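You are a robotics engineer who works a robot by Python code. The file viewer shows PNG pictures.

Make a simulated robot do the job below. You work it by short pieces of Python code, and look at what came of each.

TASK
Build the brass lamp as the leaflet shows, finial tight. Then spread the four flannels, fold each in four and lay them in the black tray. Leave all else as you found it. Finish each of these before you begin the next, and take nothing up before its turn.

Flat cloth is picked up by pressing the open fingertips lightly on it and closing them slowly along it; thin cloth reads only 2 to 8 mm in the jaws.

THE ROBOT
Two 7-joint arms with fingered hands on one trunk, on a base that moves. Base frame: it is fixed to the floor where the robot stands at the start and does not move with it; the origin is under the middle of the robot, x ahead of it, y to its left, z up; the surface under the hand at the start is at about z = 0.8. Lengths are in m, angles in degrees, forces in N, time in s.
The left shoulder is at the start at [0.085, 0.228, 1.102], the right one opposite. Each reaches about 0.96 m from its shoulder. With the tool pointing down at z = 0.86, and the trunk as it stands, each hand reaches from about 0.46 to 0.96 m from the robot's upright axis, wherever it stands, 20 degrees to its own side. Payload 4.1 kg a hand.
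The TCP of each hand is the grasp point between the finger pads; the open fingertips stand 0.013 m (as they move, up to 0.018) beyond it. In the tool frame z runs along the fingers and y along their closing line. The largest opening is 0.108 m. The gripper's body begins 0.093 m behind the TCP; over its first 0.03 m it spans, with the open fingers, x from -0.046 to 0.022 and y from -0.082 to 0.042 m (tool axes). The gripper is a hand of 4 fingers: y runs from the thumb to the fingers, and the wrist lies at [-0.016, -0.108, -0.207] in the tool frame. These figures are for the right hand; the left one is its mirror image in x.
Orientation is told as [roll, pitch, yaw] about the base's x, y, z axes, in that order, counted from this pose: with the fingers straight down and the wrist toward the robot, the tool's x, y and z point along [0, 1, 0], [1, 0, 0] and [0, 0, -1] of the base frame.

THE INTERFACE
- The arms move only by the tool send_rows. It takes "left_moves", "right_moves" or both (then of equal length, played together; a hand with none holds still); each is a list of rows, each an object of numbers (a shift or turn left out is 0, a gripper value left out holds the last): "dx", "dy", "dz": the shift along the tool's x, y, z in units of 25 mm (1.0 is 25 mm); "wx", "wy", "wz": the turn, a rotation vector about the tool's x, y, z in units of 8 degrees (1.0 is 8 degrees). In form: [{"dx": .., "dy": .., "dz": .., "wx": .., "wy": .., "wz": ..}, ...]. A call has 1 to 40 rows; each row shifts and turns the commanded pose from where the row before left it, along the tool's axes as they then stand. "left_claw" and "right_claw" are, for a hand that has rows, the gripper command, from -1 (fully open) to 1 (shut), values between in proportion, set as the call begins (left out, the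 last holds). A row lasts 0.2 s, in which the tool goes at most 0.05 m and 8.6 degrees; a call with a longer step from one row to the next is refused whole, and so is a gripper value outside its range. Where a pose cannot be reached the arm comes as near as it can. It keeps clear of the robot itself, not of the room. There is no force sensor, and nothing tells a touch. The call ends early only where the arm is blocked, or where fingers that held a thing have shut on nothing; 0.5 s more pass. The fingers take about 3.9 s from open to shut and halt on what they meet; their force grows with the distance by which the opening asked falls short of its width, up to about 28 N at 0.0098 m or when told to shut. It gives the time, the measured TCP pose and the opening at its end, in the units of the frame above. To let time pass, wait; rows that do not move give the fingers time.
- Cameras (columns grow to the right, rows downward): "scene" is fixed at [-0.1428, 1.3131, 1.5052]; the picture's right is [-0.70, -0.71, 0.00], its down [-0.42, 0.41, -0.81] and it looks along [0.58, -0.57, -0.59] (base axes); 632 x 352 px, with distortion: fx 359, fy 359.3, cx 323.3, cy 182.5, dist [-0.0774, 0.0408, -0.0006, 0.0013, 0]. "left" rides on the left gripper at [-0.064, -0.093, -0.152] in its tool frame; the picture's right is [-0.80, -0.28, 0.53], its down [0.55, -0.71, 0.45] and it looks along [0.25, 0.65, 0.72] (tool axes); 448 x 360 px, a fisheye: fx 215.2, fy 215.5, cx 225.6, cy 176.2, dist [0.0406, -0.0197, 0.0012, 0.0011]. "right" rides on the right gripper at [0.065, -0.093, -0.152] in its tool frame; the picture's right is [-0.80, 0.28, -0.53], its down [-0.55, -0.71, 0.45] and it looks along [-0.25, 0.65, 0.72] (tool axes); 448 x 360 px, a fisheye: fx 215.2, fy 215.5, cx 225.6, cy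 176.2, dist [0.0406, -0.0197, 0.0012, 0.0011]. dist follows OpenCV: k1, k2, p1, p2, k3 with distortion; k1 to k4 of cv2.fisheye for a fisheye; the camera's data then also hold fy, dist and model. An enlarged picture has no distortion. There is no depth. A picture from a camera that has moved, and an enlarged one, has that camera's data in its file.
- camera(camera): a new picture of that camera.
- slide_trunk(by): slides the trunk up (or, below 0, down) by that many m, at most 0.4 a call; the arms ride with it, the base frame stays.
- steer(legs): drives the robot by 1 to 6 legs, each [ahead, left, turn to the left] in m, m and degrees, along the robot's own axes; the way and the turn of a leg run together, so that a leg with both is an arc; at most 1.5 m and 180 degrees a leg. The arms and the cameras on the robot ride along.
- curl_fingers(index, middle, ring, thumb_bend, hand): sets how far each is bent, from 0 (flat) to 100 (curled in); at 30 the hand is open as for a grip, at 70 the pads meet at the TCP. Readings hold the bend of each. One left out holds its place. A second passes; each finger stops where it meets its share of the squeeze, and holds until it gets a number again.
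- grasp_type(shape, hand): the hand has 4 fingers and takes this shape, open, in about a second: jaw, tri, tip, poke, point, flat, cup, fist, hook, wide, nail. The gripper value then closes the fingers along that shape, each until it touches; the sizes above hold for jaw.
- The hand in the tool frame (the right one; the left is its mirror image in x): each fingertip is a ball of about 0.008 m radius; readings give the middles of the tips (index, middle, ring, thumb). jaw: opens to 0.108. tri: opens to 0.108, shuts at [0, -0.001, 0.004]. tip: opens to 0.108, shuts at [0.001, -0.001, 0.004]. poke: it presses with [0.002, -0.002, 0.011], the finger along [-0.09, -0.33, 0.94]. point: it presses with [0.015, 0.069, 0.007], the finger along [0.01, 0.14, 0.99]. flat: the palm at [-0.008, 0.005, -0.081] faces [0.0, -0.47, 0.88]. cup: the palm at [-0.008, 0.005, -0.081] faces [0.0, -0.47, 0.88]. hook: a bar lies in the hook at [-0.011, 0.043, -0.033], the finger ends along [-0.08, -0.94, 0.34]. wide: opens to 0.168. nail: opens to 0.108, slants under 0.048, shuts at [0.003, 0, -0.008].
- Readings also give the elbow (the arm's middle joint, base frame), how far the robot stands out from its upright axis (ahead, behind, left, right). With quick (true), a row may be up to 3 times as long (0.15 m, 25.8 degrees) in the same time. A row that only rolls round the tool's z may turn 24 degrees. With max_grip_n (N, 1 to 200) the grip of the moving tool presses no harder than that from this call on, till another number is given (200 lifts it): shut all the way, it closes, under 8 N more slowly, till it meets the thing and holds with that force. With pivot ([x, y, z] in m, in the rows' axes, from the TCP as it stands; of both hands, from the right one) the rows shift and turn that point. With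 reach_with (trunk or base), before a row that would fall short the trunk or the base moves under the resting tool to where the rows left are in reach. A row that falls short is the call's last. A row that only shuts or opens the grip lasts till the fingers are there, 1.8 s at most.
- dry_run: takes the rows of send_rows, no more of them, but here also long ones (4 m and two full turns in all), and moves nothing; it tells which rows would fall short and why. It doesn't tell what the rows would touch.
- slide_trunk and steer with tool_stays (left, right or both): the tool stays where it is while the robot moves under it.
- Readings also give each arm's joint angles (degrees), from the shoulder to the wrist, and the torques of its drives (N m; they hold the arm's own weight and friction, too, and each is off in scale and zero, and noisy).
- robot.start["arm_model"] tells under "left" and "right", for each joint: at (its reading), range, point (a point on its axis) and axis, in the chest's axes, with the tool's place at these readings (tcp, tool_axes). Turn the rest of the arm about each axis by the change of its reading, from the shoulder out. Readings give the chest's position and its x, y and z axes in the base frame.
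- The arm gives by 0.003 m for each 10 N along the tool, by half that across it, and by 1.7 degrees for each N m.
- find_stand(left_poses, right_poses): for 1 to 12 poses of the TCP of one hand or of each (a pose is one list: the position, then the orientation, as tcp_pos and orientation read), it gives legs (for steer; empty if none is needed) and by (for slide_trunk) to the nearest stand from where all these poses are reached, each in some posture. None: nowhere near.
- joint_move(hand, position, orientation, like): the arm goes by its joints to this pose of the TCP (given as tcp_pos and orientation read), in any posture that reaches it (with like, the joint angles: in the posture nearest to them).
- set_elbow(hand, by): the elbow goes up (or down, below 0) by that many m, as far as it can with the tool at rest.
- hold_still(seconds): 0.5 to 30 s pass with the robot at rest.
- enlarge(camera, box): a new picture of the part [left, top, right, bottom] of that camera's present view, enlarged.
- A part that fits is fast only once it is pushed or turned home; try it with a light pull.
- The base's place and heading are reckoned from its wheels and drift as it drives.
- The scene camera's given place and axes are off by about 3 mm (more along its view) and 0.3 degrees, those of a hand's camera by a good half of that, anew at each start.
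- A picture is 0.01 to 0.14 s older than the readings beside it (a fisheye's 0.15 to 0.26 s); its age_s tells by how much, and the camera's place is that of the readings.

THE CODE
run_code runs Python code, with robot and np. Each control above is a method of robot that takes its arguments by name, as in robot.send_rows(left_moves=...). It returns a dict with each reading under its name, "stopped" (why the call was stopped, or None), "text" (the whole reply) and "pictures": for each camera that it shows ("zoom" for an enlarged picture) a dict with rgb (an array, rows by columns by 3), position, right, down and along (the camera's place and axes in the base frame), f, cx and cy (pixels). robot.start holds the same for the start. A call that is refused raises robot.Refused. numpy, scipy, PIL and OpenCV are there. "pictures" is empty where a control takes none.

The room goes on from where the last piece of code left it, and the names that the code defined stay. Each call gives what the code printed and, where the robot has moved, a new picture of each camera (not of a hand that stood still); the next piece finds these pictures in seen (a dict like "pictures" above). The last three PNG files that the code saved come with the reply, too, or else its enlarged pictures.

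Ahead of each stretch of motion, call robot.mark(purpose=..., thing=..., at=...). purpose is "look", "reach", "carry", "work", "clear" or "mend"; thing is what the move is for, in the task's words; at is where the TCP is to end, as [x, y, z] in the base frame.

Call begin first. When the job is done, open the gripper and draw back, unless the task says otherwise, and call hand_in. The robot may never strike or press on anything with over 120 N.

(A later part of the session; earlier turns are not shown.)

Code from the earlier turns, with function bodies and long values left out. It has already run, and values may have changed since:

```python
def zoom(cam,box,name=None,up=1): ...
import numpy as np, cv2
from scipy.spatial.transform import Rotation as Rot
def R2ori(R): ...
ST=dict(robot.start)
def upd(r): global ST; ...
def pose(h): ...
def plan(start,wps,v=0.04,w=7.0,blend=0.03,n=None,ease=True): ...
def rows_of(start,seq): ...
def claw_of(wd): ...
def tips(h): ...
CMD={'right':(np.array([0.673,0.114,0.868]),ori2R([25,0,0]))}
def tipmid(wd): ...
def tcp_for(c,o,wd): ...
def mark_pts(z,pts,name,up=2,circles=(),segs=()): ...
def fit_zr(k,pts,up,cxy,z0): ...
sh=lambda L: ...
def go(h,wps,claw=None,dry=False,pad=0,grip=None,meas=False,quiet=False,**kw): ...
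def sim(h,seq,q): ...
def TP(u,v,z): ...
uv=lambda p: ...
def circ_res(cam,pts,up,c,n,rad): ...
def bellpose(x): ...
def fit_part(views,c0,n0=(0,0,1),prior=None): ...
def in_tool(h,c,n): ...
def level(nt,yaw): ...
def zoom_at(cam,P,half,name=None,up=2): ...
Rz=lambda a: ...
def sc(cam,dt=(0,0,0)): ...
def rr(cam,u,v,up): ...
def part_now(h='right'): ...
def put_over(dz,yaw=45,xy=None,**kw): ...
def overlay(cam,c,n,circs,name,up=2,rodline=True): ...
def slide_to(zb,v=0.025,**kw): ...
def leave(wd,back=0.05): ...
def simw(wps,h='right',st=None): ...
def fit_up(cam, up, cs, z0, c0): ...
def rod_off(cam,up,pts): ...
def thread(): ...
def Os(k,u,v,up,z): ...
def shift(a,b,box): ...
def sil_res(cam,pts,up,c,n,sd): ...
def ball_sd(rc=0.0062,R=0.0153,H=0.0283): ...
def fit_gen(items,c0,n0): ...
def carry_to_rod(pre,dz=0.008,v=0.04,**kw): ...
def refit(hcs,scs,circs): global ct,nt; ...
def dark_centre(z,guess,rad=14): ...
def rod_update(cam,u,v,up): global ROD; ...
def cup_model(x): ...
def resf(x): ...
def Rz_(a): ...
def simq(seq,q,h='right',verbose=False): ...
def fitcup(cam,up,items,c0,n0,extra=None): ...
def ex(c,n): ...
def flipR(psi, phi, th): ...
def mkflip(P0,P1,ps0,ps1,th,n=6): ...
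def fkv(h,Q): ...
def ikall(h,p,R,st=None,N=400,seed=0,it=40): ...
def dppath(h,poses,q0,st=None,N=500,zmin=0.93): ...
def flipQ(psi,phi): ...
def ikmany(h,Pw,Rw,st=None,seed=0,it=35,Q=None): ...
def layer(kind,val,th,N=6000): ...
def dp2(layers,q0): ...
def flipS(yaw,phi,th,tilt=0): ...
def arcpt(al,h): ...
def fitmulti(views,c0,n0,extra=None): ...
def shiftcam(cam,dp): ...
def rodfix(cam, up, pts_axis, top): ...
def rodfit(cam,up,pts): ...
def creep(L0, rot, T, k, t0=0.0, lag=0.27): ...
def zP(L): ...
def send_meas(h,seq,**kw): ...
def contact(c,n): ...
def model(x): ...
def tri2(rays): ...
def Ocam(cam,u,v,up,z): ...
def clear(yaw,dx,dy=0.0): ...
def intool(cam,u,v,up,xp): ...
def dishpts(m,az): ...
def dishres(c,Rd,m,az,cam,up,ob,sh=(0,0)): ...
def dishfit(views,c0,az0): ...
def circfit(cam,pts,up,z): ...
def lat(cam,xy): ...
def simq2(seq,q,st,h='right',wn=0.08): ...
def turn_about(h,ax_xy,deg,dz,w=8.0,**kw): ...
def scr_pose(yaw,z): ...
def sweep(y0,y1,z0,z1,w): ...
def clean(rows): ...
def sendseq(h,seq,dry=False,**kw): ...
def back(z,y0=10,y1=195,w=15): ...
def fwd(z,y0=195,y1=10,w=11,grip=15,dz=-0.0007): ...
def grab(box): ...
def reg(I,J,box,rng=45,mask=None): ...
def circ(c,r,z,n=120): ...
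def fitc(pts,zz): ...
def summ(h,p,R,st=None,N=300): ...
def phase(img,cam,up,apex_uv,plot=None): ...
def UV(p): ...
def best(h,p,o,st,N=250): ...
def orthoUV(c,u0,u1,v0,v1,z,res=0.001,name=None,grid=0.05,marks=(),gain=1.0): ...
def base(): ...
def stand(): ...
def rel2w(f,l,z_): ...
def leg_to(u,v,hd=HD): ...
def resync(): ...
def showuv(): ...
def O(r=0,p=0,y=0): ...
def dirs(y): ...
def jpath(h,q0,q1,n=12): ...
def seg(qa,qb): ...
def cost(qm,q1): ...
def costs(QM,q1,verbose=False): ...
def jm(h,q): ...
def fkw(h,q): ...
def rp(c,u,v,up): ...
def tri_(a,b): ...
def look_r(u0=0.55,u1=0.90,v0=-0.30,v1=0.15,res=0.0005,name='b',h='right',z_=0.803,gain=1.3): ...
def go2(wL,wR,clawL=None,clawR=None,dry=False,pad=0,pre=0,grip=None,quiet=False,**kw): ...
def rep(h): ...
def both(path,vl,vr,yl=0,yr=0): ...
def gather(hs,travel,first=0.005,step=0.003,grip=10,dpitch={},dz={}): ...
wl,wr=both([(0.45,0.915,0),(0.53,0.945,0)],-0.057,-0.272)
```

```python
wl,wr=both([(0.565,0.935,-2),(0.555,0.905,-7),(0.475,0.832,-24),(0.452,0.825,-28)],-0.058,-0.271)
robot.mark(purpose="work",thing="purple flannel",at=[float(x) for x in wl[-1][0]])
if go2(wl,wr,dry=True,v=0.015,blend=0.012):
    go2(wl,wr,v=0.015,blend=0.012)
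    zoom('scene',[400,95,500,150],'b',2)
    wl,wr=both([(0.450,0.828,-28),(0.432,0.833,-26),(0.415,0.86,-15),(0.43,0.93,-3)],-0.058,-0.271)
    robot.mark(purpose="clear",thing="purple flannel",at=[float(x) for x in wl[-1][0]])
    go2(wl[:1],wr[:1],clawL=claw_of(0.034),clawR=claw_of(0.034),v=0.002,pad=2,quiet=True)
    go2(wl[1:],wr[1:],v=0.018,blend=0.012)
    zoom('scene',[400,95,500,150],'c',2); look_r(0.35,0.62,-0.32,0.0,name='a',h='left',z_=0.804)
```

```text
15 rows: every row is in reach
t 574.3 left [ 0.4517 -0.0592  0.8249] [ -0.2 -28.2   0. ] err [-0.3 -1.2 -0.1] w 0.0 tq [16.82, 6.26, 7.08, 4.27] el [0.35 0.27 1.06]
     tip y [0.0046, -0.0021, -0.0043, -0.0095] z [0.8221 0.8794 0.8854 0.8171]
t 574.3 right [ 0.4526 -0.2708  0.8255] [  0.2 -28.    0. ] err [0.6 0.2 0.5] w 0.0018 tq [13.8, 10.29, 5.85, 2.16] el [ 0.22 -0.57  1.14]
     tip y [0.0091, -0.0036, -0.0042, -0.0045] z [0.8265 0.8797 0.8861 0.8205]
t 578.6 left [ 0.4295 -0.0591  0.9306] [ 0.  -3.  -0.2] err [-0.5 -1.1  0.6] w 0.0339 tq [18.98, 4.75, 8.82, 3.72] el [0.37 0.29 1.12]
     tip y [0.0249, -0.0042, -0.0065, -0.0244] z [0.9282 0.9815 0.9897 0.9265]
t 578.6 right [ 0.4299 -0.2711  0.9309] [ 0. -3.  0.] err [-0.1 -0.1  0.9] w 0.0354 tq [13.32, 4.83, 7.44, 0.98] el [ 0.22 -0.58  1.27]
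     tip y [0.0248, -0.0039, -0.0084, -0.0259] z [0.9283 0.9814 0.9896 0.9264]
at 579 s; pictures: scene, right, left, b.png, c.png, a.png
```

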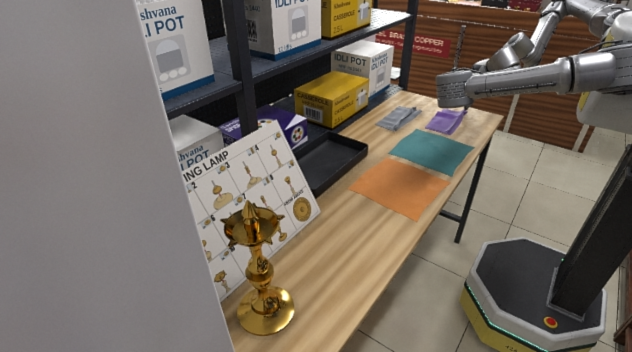

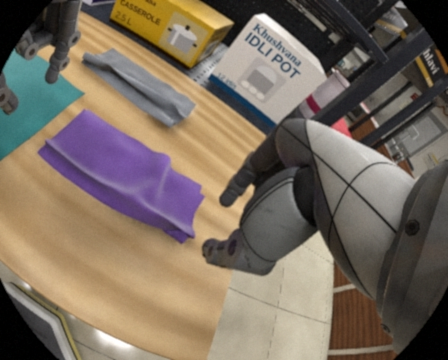

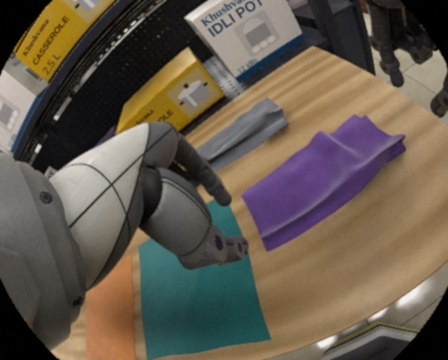

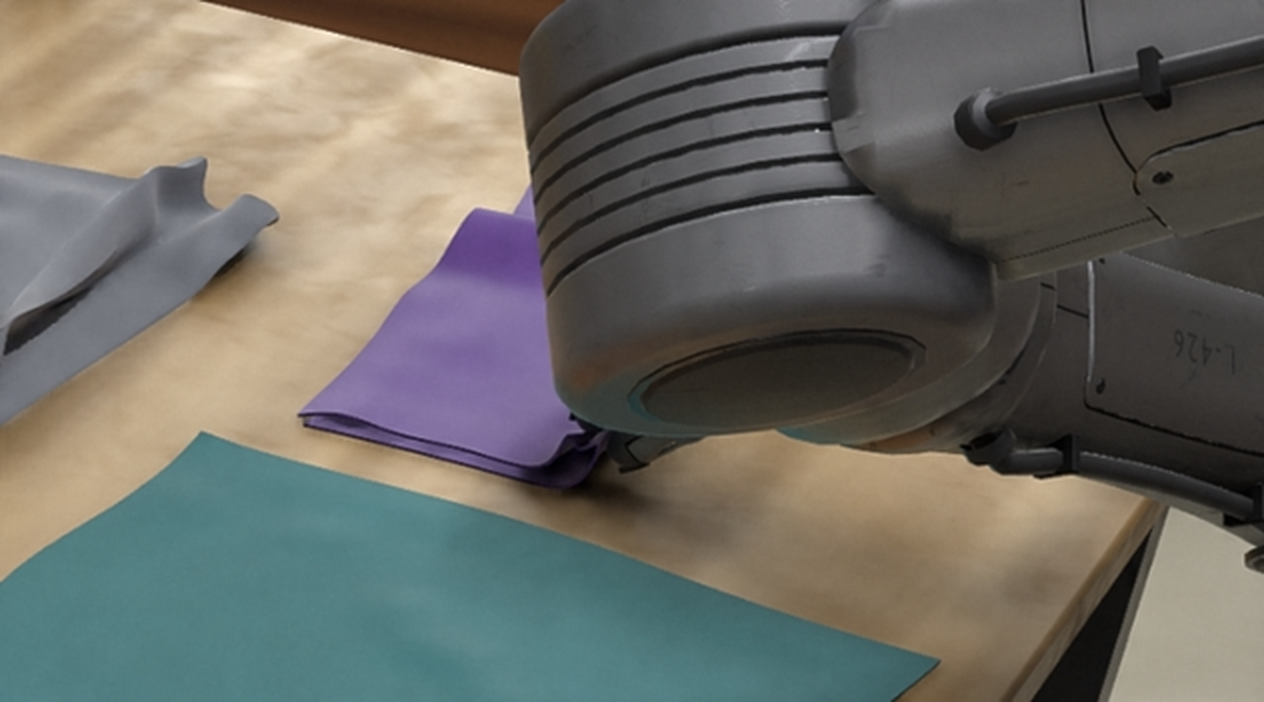

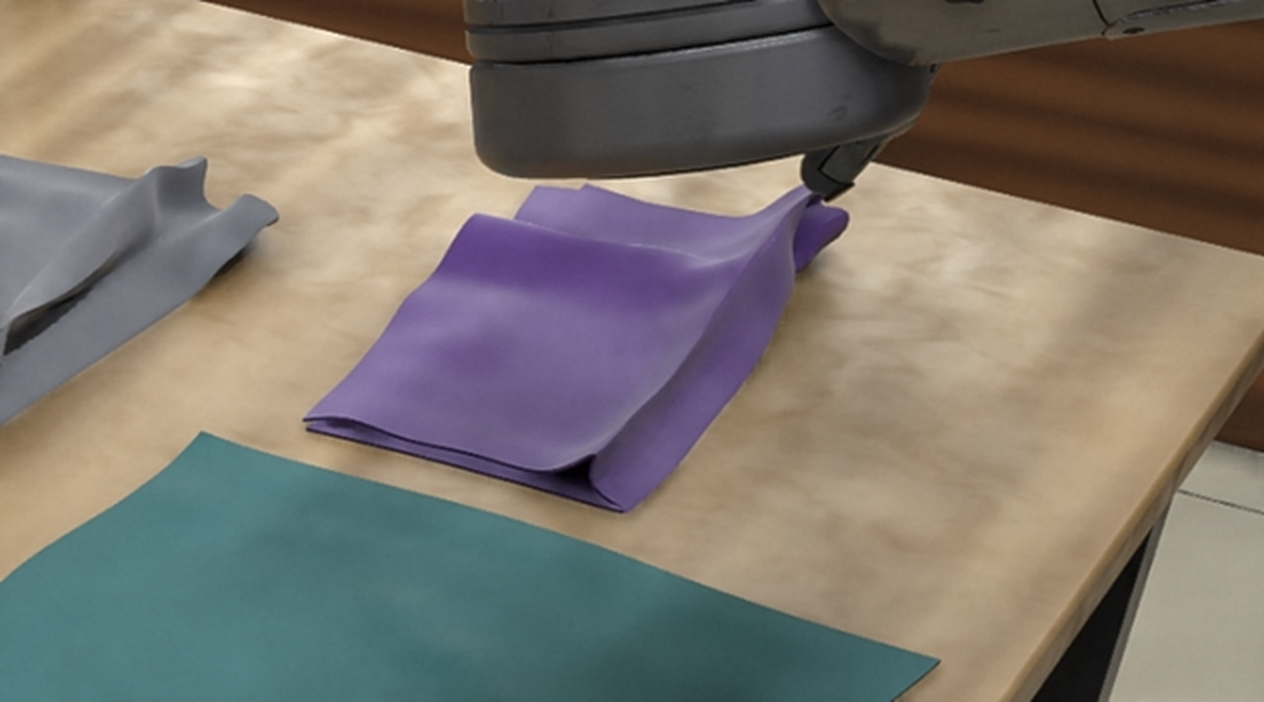

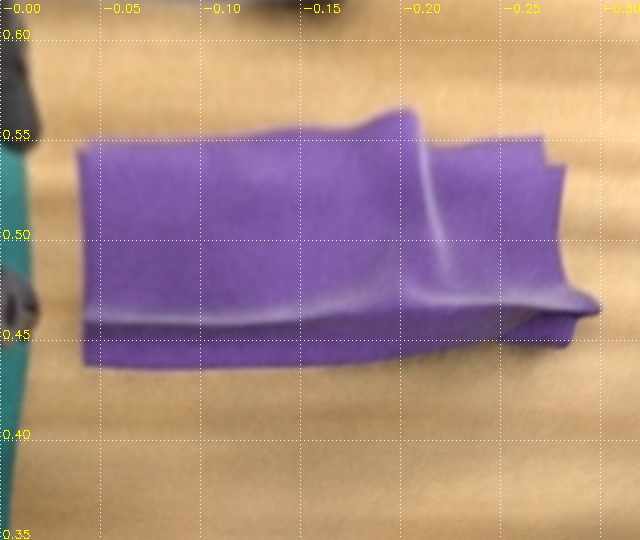

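```python
wl=[(TP(0.44,0.10,0.91),O(0,-1,0)),(TP(0.452,0.218,0.86),O(0,0,0))]; wr=[(TP(0.44,-0.11,0.91),O(0,-1,0)),(TP(0.452,0.012,0.86),O(0,0,0))]
robot.mark(purpose="reach",thing="teal flannel",at=[float(x) for x in wl[-1][0]])
if go2(wl,wr,dry=True,v=0.035,blend=0.05): go2(wl,wr,clawL=claw_of(0.029),clawR=claw_of(0.029),v=0.035,blend=0.05)
look_r(0.28,0.62,-0.04,0.28,name='a',h='left',z_=0.802); look_r(0.28,0.62,-0.04,0.28,name='b',h='right',z_=0.802)
```

```text
10 rows: every row is in reach
t 581.7 left [0.4516 0.2183 0.8602] [-0.2 -0.2  0.1] err [-0.4  0.3  0.2] w 0.0299 tq [15.53, 11.16, 8.28, 4.08] el [0.21 0.53 1.17]
     tip y [0.0212, -0.0042, -0.0065, -0.0234] z [0.8567 0.9114 0.9196 0.8569]
t 581.7 right [0.452  0.0125 0.86  ] [ 0.1 -0.3 -0.1] err [0.  0.5 0. ] w 0.0273 tq [19.72, 4.49, 9.13, 0.59] el [ 0.39 -0.32  1.18]
     tip y [0.0217, -0.0039, -0.0084, -0.0236] z [0.8562 0.9108 0.9191 0.857 ]
at 582 s; pictures: scene, right, left, a.png, b.png
```

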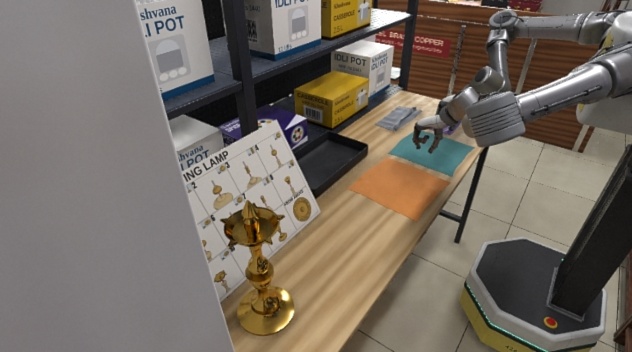

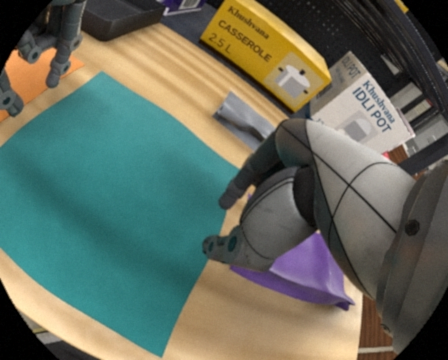

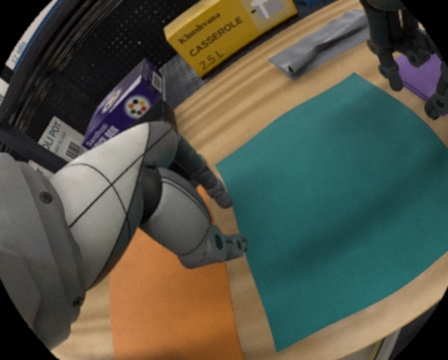

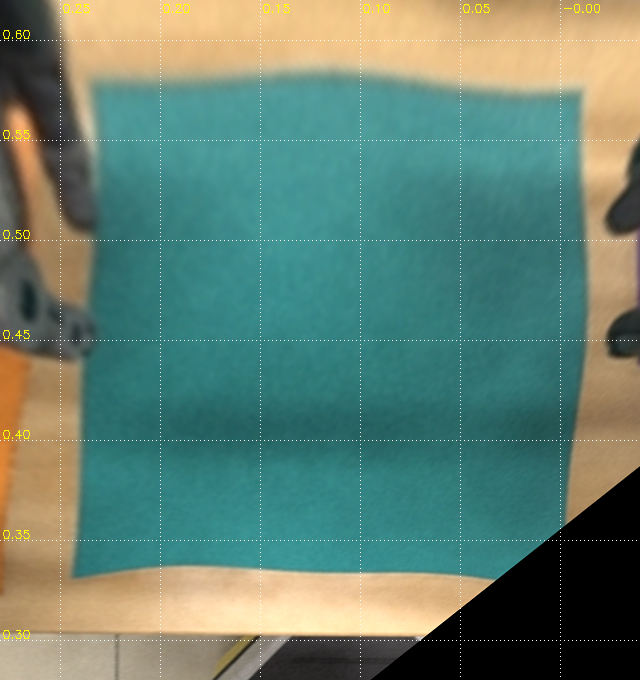

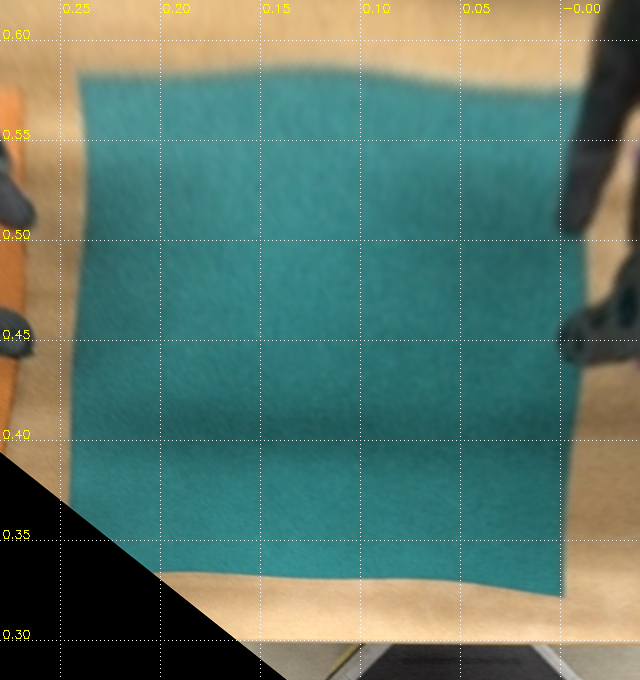

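```python
robot.mark(purpose="reach",thing="teal flannel",at=[float(x) for x in TP(0.457,0.215,0.8105)])
go2([(TP(0.457,0.215,0.822),O(0,0.2,1)),(TP(0.457,0.215,0.8105),None)],[(TP(0.4505,0.011,0.822),O(0,-0.2,1)),(TP(0.4505,0.011,0.8105),None)],v=0.012,blend=0.004)
robot.mark(purpose="work",thing="teal flannel",at=[float(x) for x in TP(0.442,0.215,0.8105)])
gather(['left','right'],0.015,first=0.004,step=0.003)
zoom('scene',[385,120,485,185],'c',2); zoom('left',[170,130,330,290],'a',2); zoom('right',[118,130,278,290],'b',2)
```

```text
t 583.5 left [0.4574 0.2149 0.8132] [ 0.  -0.3  1. ] err [ 0.4 -0.1  2.7] w 0.0304 tq [11.43, 10.97, 5.79, 3.98] el [0.21 0.52 1.13]
     tip y [0.0211, -0.0042, -0.0065, -0.0234] z [0.8092 0.8644 0.8727 0.8099]
t 583.5 right [0.45   0.0109 0.8139] [-0.1 -0.1  1. ] err [-0.5 -0.1  3.4] w 0.0277 tq [17.46, 3.19, 6.82, 0.23] el [ 0.38 -0.32  1.15]
     tip y [0.0217, -0.0039, -0.0084, -0.0236] z [0.81   0.8647 0.8731 0.811 ]
t 585.0 left [0.4428 0.2145 0.8139] [ 0.  -0.4  1. ] err [ 0.8 -0.2  3.4] w 0.0 tq [10.94, 10.03, 5.09, 3.81] el [0.2  0.52 1.13]
     tip y [0.0075, -0.0042, -0.0065, -0.0104] z [0.809  0.8651 0.8734 0.8091]
t 585.0 right [0.4362 0.0106 0.8144] [ 0.  -0.4  0.9] err [ 0.7 -0.1  3.9] w 0.0 tq [15.58, 2.73, 5.55, 1.64] el [ 0.38 -0.32  1.15]
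     tip y [0.0084, -0.0039, -0.0084, -0.0095] z [0.8096 0.8652 0.8735 0.8102]
at 585 s; pictures: scene, right, left, c.png, a.png, b.png
```

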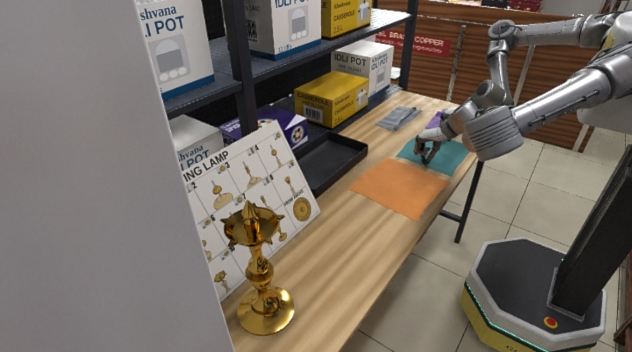

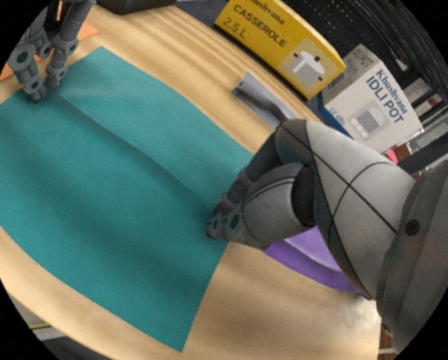

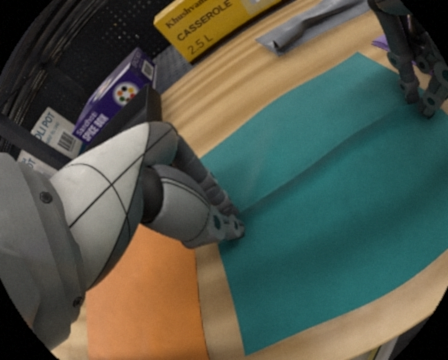

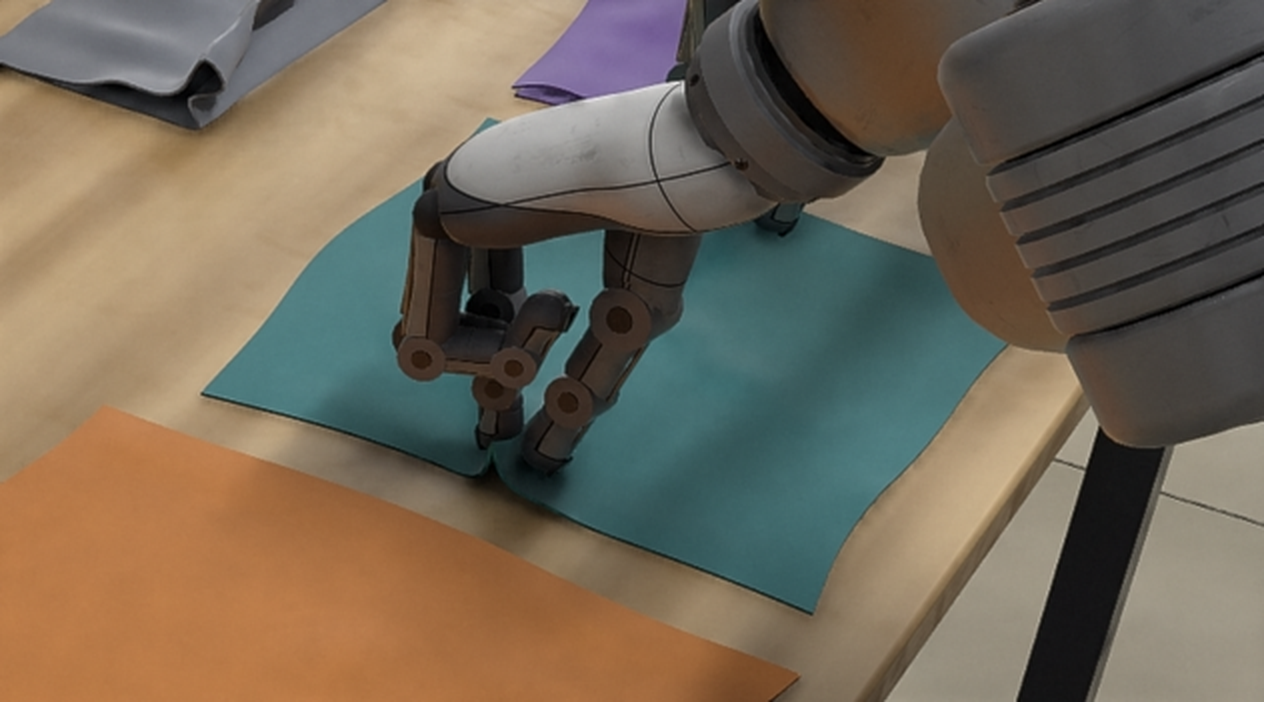

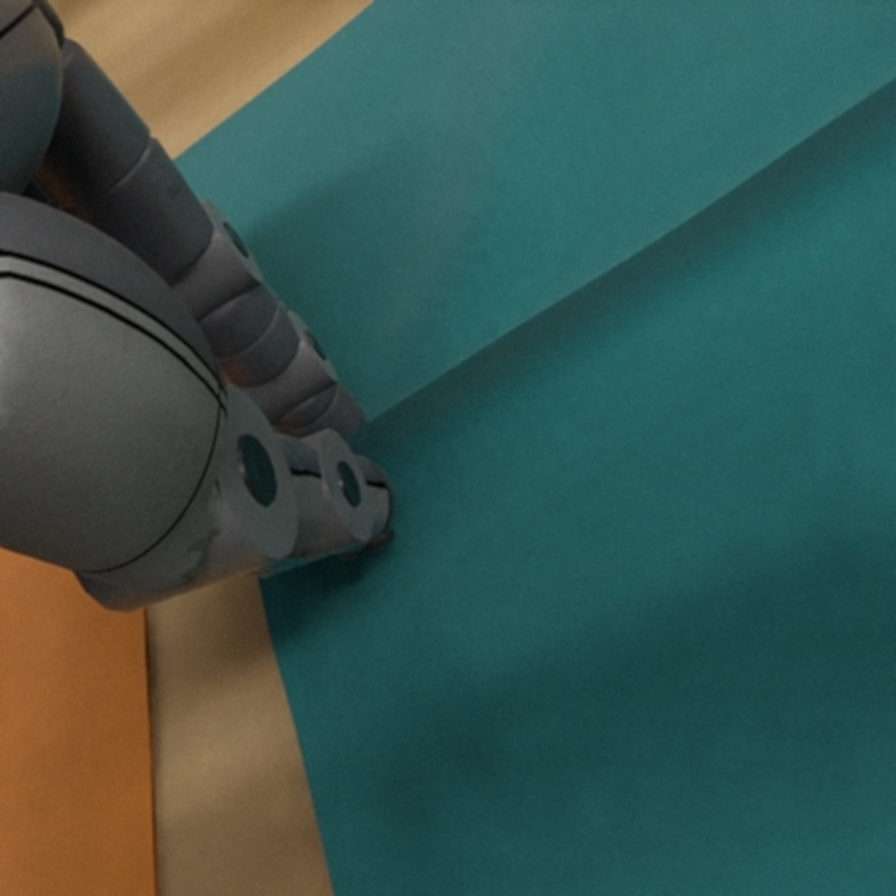

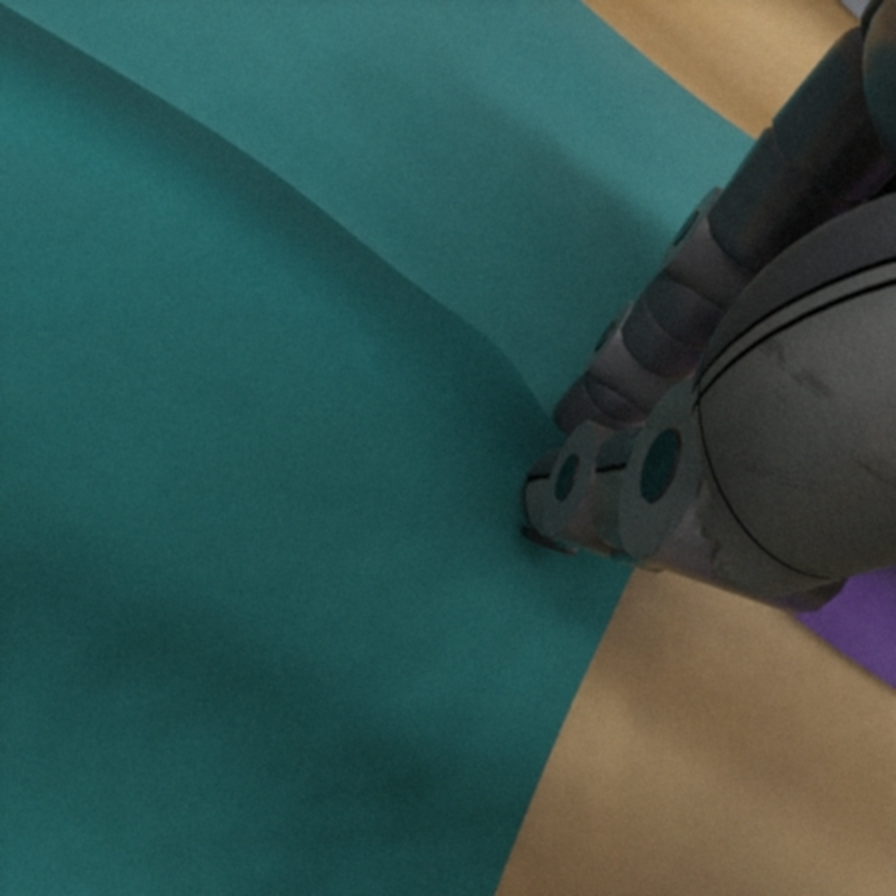

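```python
robot.mark(purpose="work",thing="teal flannel",at=[float(x) for x in TP(0.53,0.219,0.945)])
go2([(TP(0.445,0.217,0.855),O(0,0,0))],[(TP(0.44,0.009,0.855),O(0,0,0))],v=0.01)
zoom('scene',[385,110,485,185],'c',2)
```

```text
t 587.1 left [0.4445 0.2173 0.8556] [ 0.1 -0.2  0. ] err [-0.5  0.3  0.6] w 0.0 tq [14.08, 12.11, 8.49, 3.64] el [0.21 0.53 1.16]
     tip y [0.0043, -0.004, -0.0059, -0.0094] z [0.85   0.9179 0.926  0.8518]
t 587.1 right [0.44   0.0093 0.855 ] [-0.1 -0.1 -0.1] err [-0.   0.3  0. ] w 0.0 tq [18.79, 3.8, 8.84, 0.21] el [ 0.38 -0.32  1.18]
     tip y [0.0044, -0.0031, -0.0036, -0.0103] z [0.8511 0.9173 0.9256 0.8513]
at 587 s; pictures: scene, right, left, c.png
```

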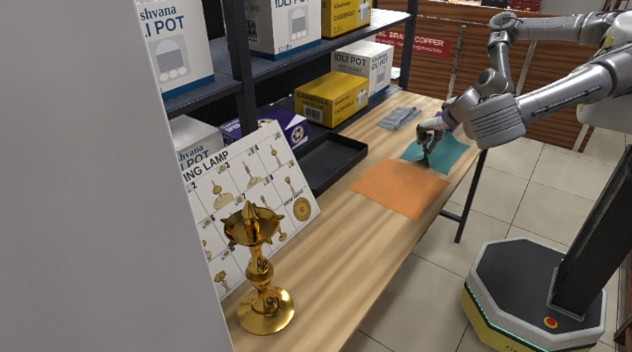

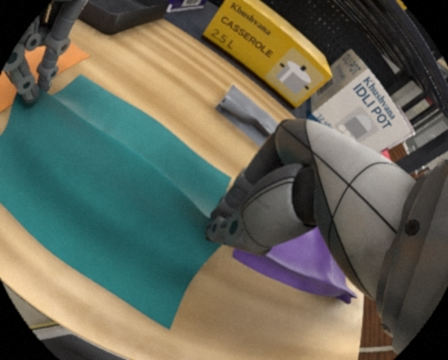

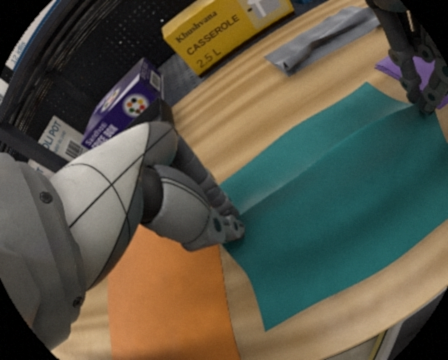

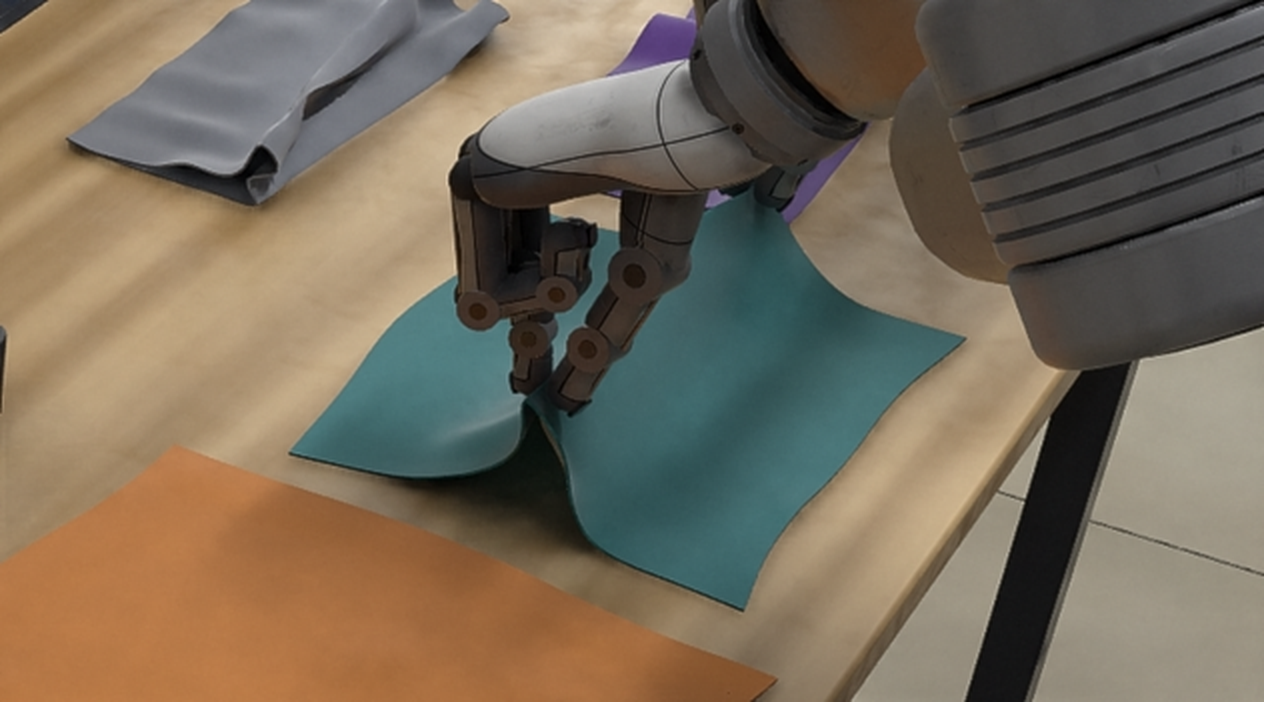

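```python
wl,wr=both([(0.46,0.925,0),(0.52,0.952,0),(0.565,0.945,-2)],0.2175,0.0085)
robot.mark(purpose="work",thing="teal flannel",at=[float(x) for x in TP(0.45,0.217,0.825)])
go2(wl,wr,v=0.018,blend=0.02,quiet=True)
zoom('scene',[365,85,485,185],'c',2)
wl,wr=both([(0.56,0.915,-6),(0.475,0.834,-24),(0.45,0.825,-28)],0.217,0.009)
print(go2(wl,wr,dry=True,v=0.015,blend=0.012))
```

```text
13 rows: every row is in reach
True
at 591 s; pictures: scene, right, left, c.png
```

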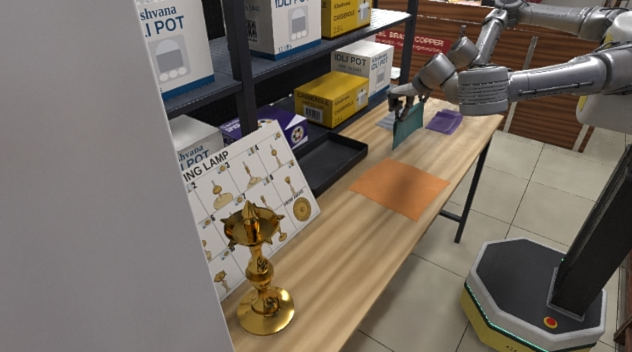

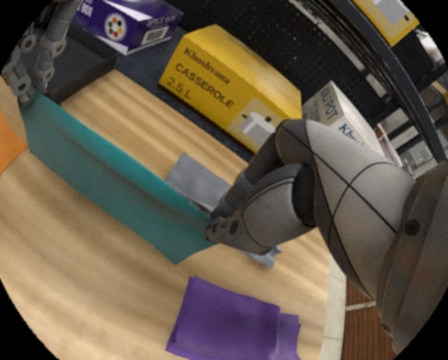

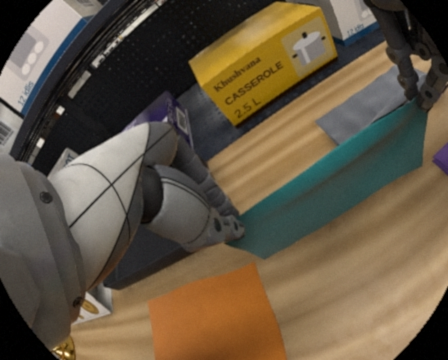

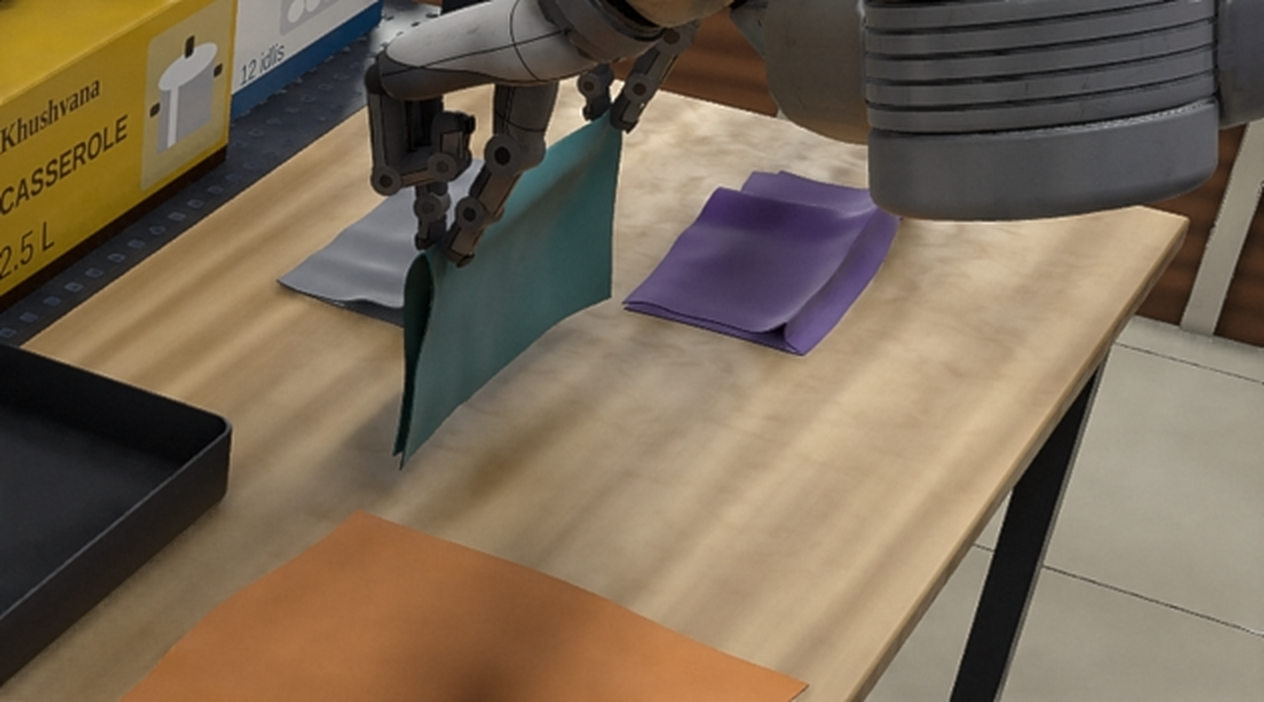

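```python
robot.mark(purpose="work",thing="teal flannel",at=[float(x) for x in wl[-1][0]])
go2(wl,wr,v=0.015,blend=0.012,quiet=True)
wl,wr=both([(0.448,0.828,-28),(0.43,0.834,-26),(0.415,0.86,-15),(0.43,0.92,-3)],0.217,0.009)
robot.mark(purpose="clear",thing="teal flannel",at=[float(x) for x in wl[-1][0]])
go2(wl[:1],wr[:1],clawL=claw_of(0.029),clawR=claw_of(0.029),v=0.002,pad=1,quiet=True)
go2(wl[1:],wr[1:],v=0.018,blend=0.012)
zoom('scene',[385,110,485,185],'c',2); look_r(0.35,0.62,-0.04,0.28,name='a',h='left',z_=0.804); look_r(0.35,0.62,-0.04,0.28,name='b',h='right',z_=0.804)
```

```text
t 598.4 left [0.4296 0.2176 0.9206] [ 0.  -3.1 -0.2] err [-0.4  0.6  0.6] w 0.0295 tq [13.0, 11.69, 8.11, 3.62] el [0.19 0.55 1.19]
     tip y [0.022, -0.0046, -0.0077, -0.0229] z [0.9181 0.971  0.9809 0.9162]
t 598.4 right [0.4289 0.0089 0.9204] [ 0.  -3.2  0.1] err [-1.1 -0.1  0.4] w 0.032 tq [18.72, 4.15, 8.69, 0.78] el [ 0.38 -0.34  1.18]
     tip y [0.0234, -0.0044, -0.0074, -0.0232] z [0.9176 0.971  0.9798 0.9161]
at 598 s; pictures: scene, right, left, c.png, a.png, b.png
```

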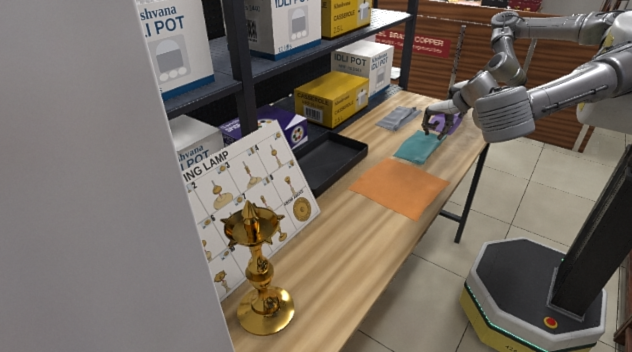

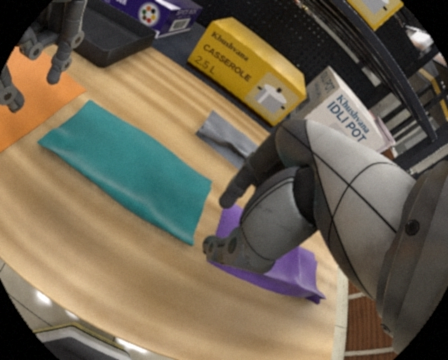

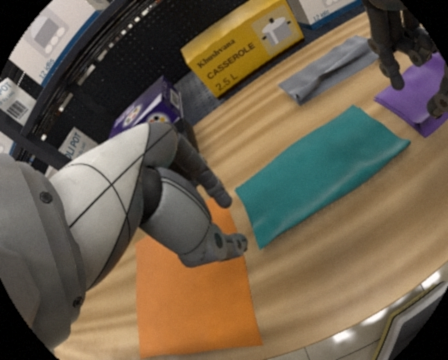

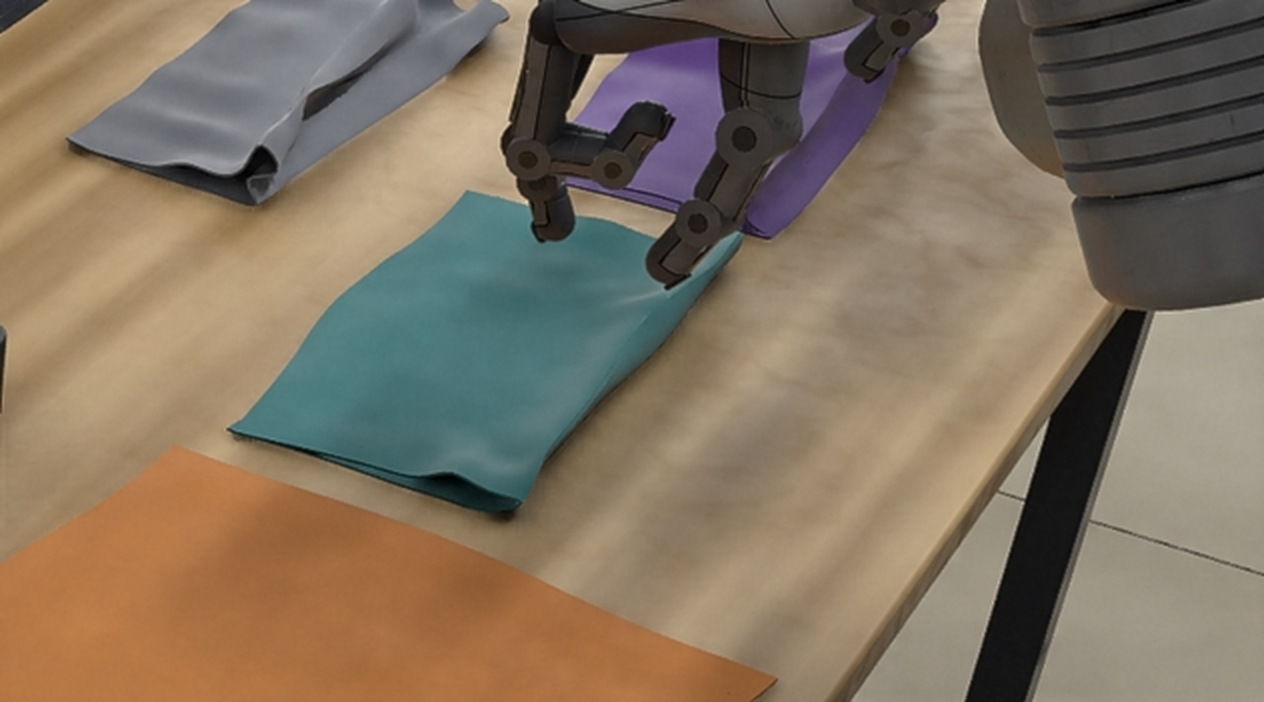

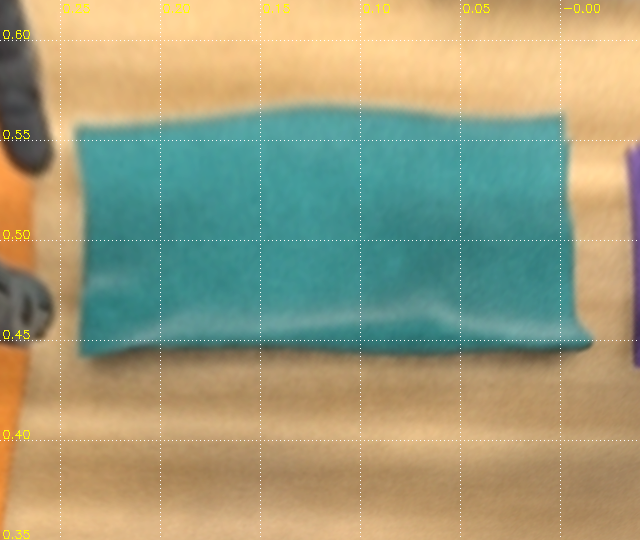

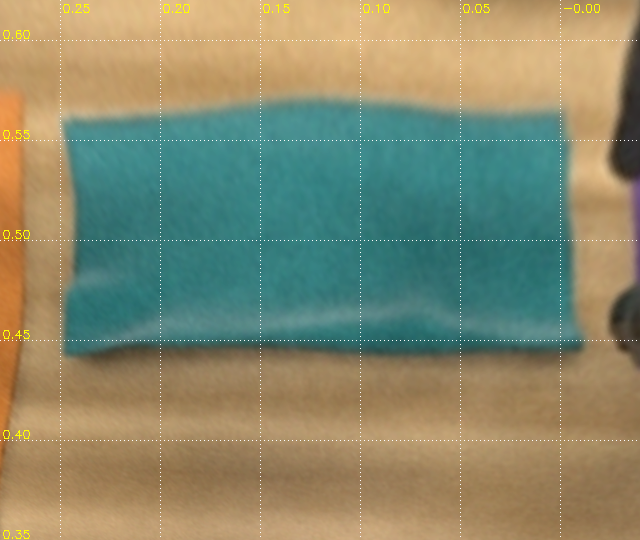

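```python
robot.mark(purpose="reach",thing="orange flannel",at=[float(x) for x in TP(0.452,0.495,0.86)])
upd(robot.steer(legs=[leg_to(-0.078,0.25)])); resync(); showuv()
look_r(0.28,0.62,0.24,0.56,name='a',h='left',z_=0.802); look_r(0.28,0.62,0.24,0.56,name='b',h='right',z_=0.802)
```

```text
t 601.0 base [-0.0812  0.2503] 10.9 chest z 1.217
  left [0.4297 0.4965 0.9204] [-0.1 -3.2  0. ] w 0.0295 q [ 52  76 -82 143  19 -73  95] el [0.19 0.82 1.19]
  right [0.4298 0.2881 0.9203] [ 0.  -3.2  0.3] w 0.032 q [ 79  30 -95 129  34 -96 120] el [ 0.39 -0.06  1.18]
at 601 s; pictures: scene, right, left, a.png, b.png
```

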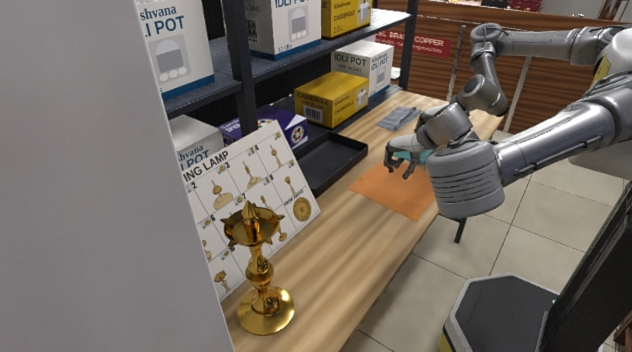

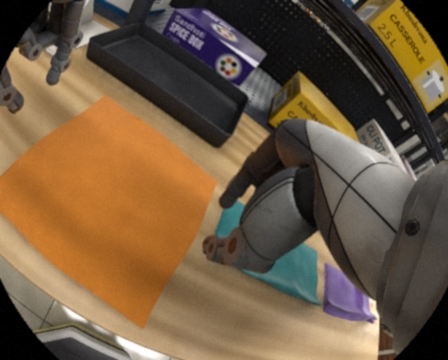

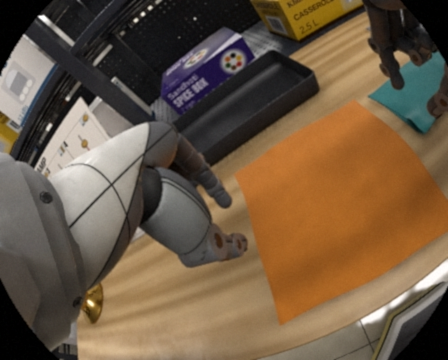

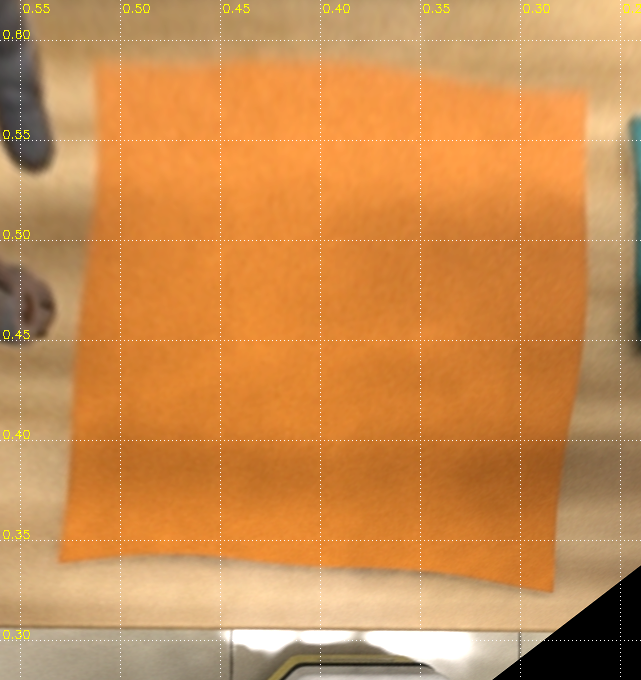

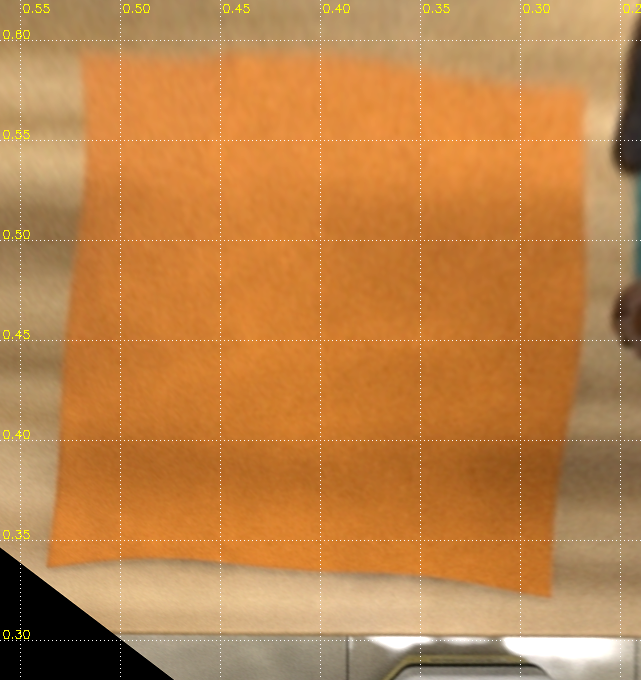

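```python
robot.mark(purpose="reach",thing="orange flannel",at=[float(x) for x in TP(0.466,0.497,0.8105)])
go2([(TP(0.466,0.497,0.845),O(0,0.2,-4)),(TP(0.466,0.497,0.823),None)],[(TP(0.4515,0.291,0.845),O(0,-0.2,-4)),(TP(0.4515,0.291,0.823),None)],v=0.025,blend=0.015,quiet=True)
go2([(TP(0.466,0.497,0.8105),None)],[(TP(0.4515,0.291,0.8105),None)],v=0.007)
ok=all(0.0018<pose(h)[0][2]-CMD[h][0][2]<0.0055 for h in ('left','right'))
if ok:
    robot.mark(purpose="work",thing="orange flannel",at=[float(x) for x in TP(0.45,0.5,0.855)])
    gather(['left','right'],0.015,first=0.004,step=0.003)
    go2([(TP(0.452,0.500,0.855),O(0,0,-3))],[(TP(0.442,0.290,0.855),O(0,0,-3))],v=0.01)
zoom('scene',[335,140,465,230],'c',2)
```

```text
t 603.7 left [0.4659 0.4968 0.8134] [ 0.1  0.  -4. ] err [-0.1 -0.2  2.9] w 0.0299 tq [12.58, 11.17, 5.83, 3.21] el [0.2  0.8  1.13]
     tip y [0.022, -0.0046, -0.0077, -0.0229] z [0.8097 0.8641 0.8742 0.8102]
t 603.7 right [0.4512 0.2913 0.8133] [ 0.2 -0.1 -4.1] err [-0.3  0.3  2.8] w 0.0315 tq [16.86, 2.83, 7.02, 0.37] el [ 0.37 -0.05  1.11]
     tip y [0.0201, -0.0042, -0.0074, -0.0213] z [0.8092 0.8653 0.8731 0.8111]
t 605.5 left [0.4521 0.4978 0.8143] [ 0.1 -0.2 -4. ] err [ 1.1 -0.3  3.8] w 0.0 tq [10.88, 11.02, 5.02, 4.24] el [0.2  0.81 1.13]
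     tip y [0.0078, -0.0046, -0.0077, -0.0094] z [0.8091 0.865  0.8751 0.8103]
t 605.5 right [0.4363 0.2927 0.8119] [ 0.2 -0.2 -4.2] err [-0.2  0.6  1.4] w 0.0129 tq [17.49, 2.56, 7.41, 1.59] el [ 0.37 -0.04  1.11]
     tip y [0.0077, -0.0025, -0.0044, -0.0062] z [0.8097 0.8749 0.883  0.811 ]
STOPPED stopped in row 6 (right hand): the held thing left the tool; the commanded pose is now the measured one
t 607.5 left [0.452  0.5003 0.8525] [ 0.1  0.1 -3.1] err [0. 0. 0.] w 0.0 tq [14.55, 11.63, 8.89, 4.05] el [0.2  0.81 1.15]
     tip y [0.0071, -0.0027, -0.005, -0.0071] z [0.8468 0.9156 0.9232 0.8481]
t 607.5 right [0.442  0.2908 0.8522] [ 0.1  0.  -3.1] err [0. 0. 0.] w 0.0 tq [18.97, 2.93, 8.71, 1.04] el [ 0.38 -0.05  1.13]
     tip y [0.006, -0.0038, -0.0074, -0.0058] z [0.8472 0.9072 0.915  0.8477]
at 608 s; pictures: scene, right, left, c.png
```

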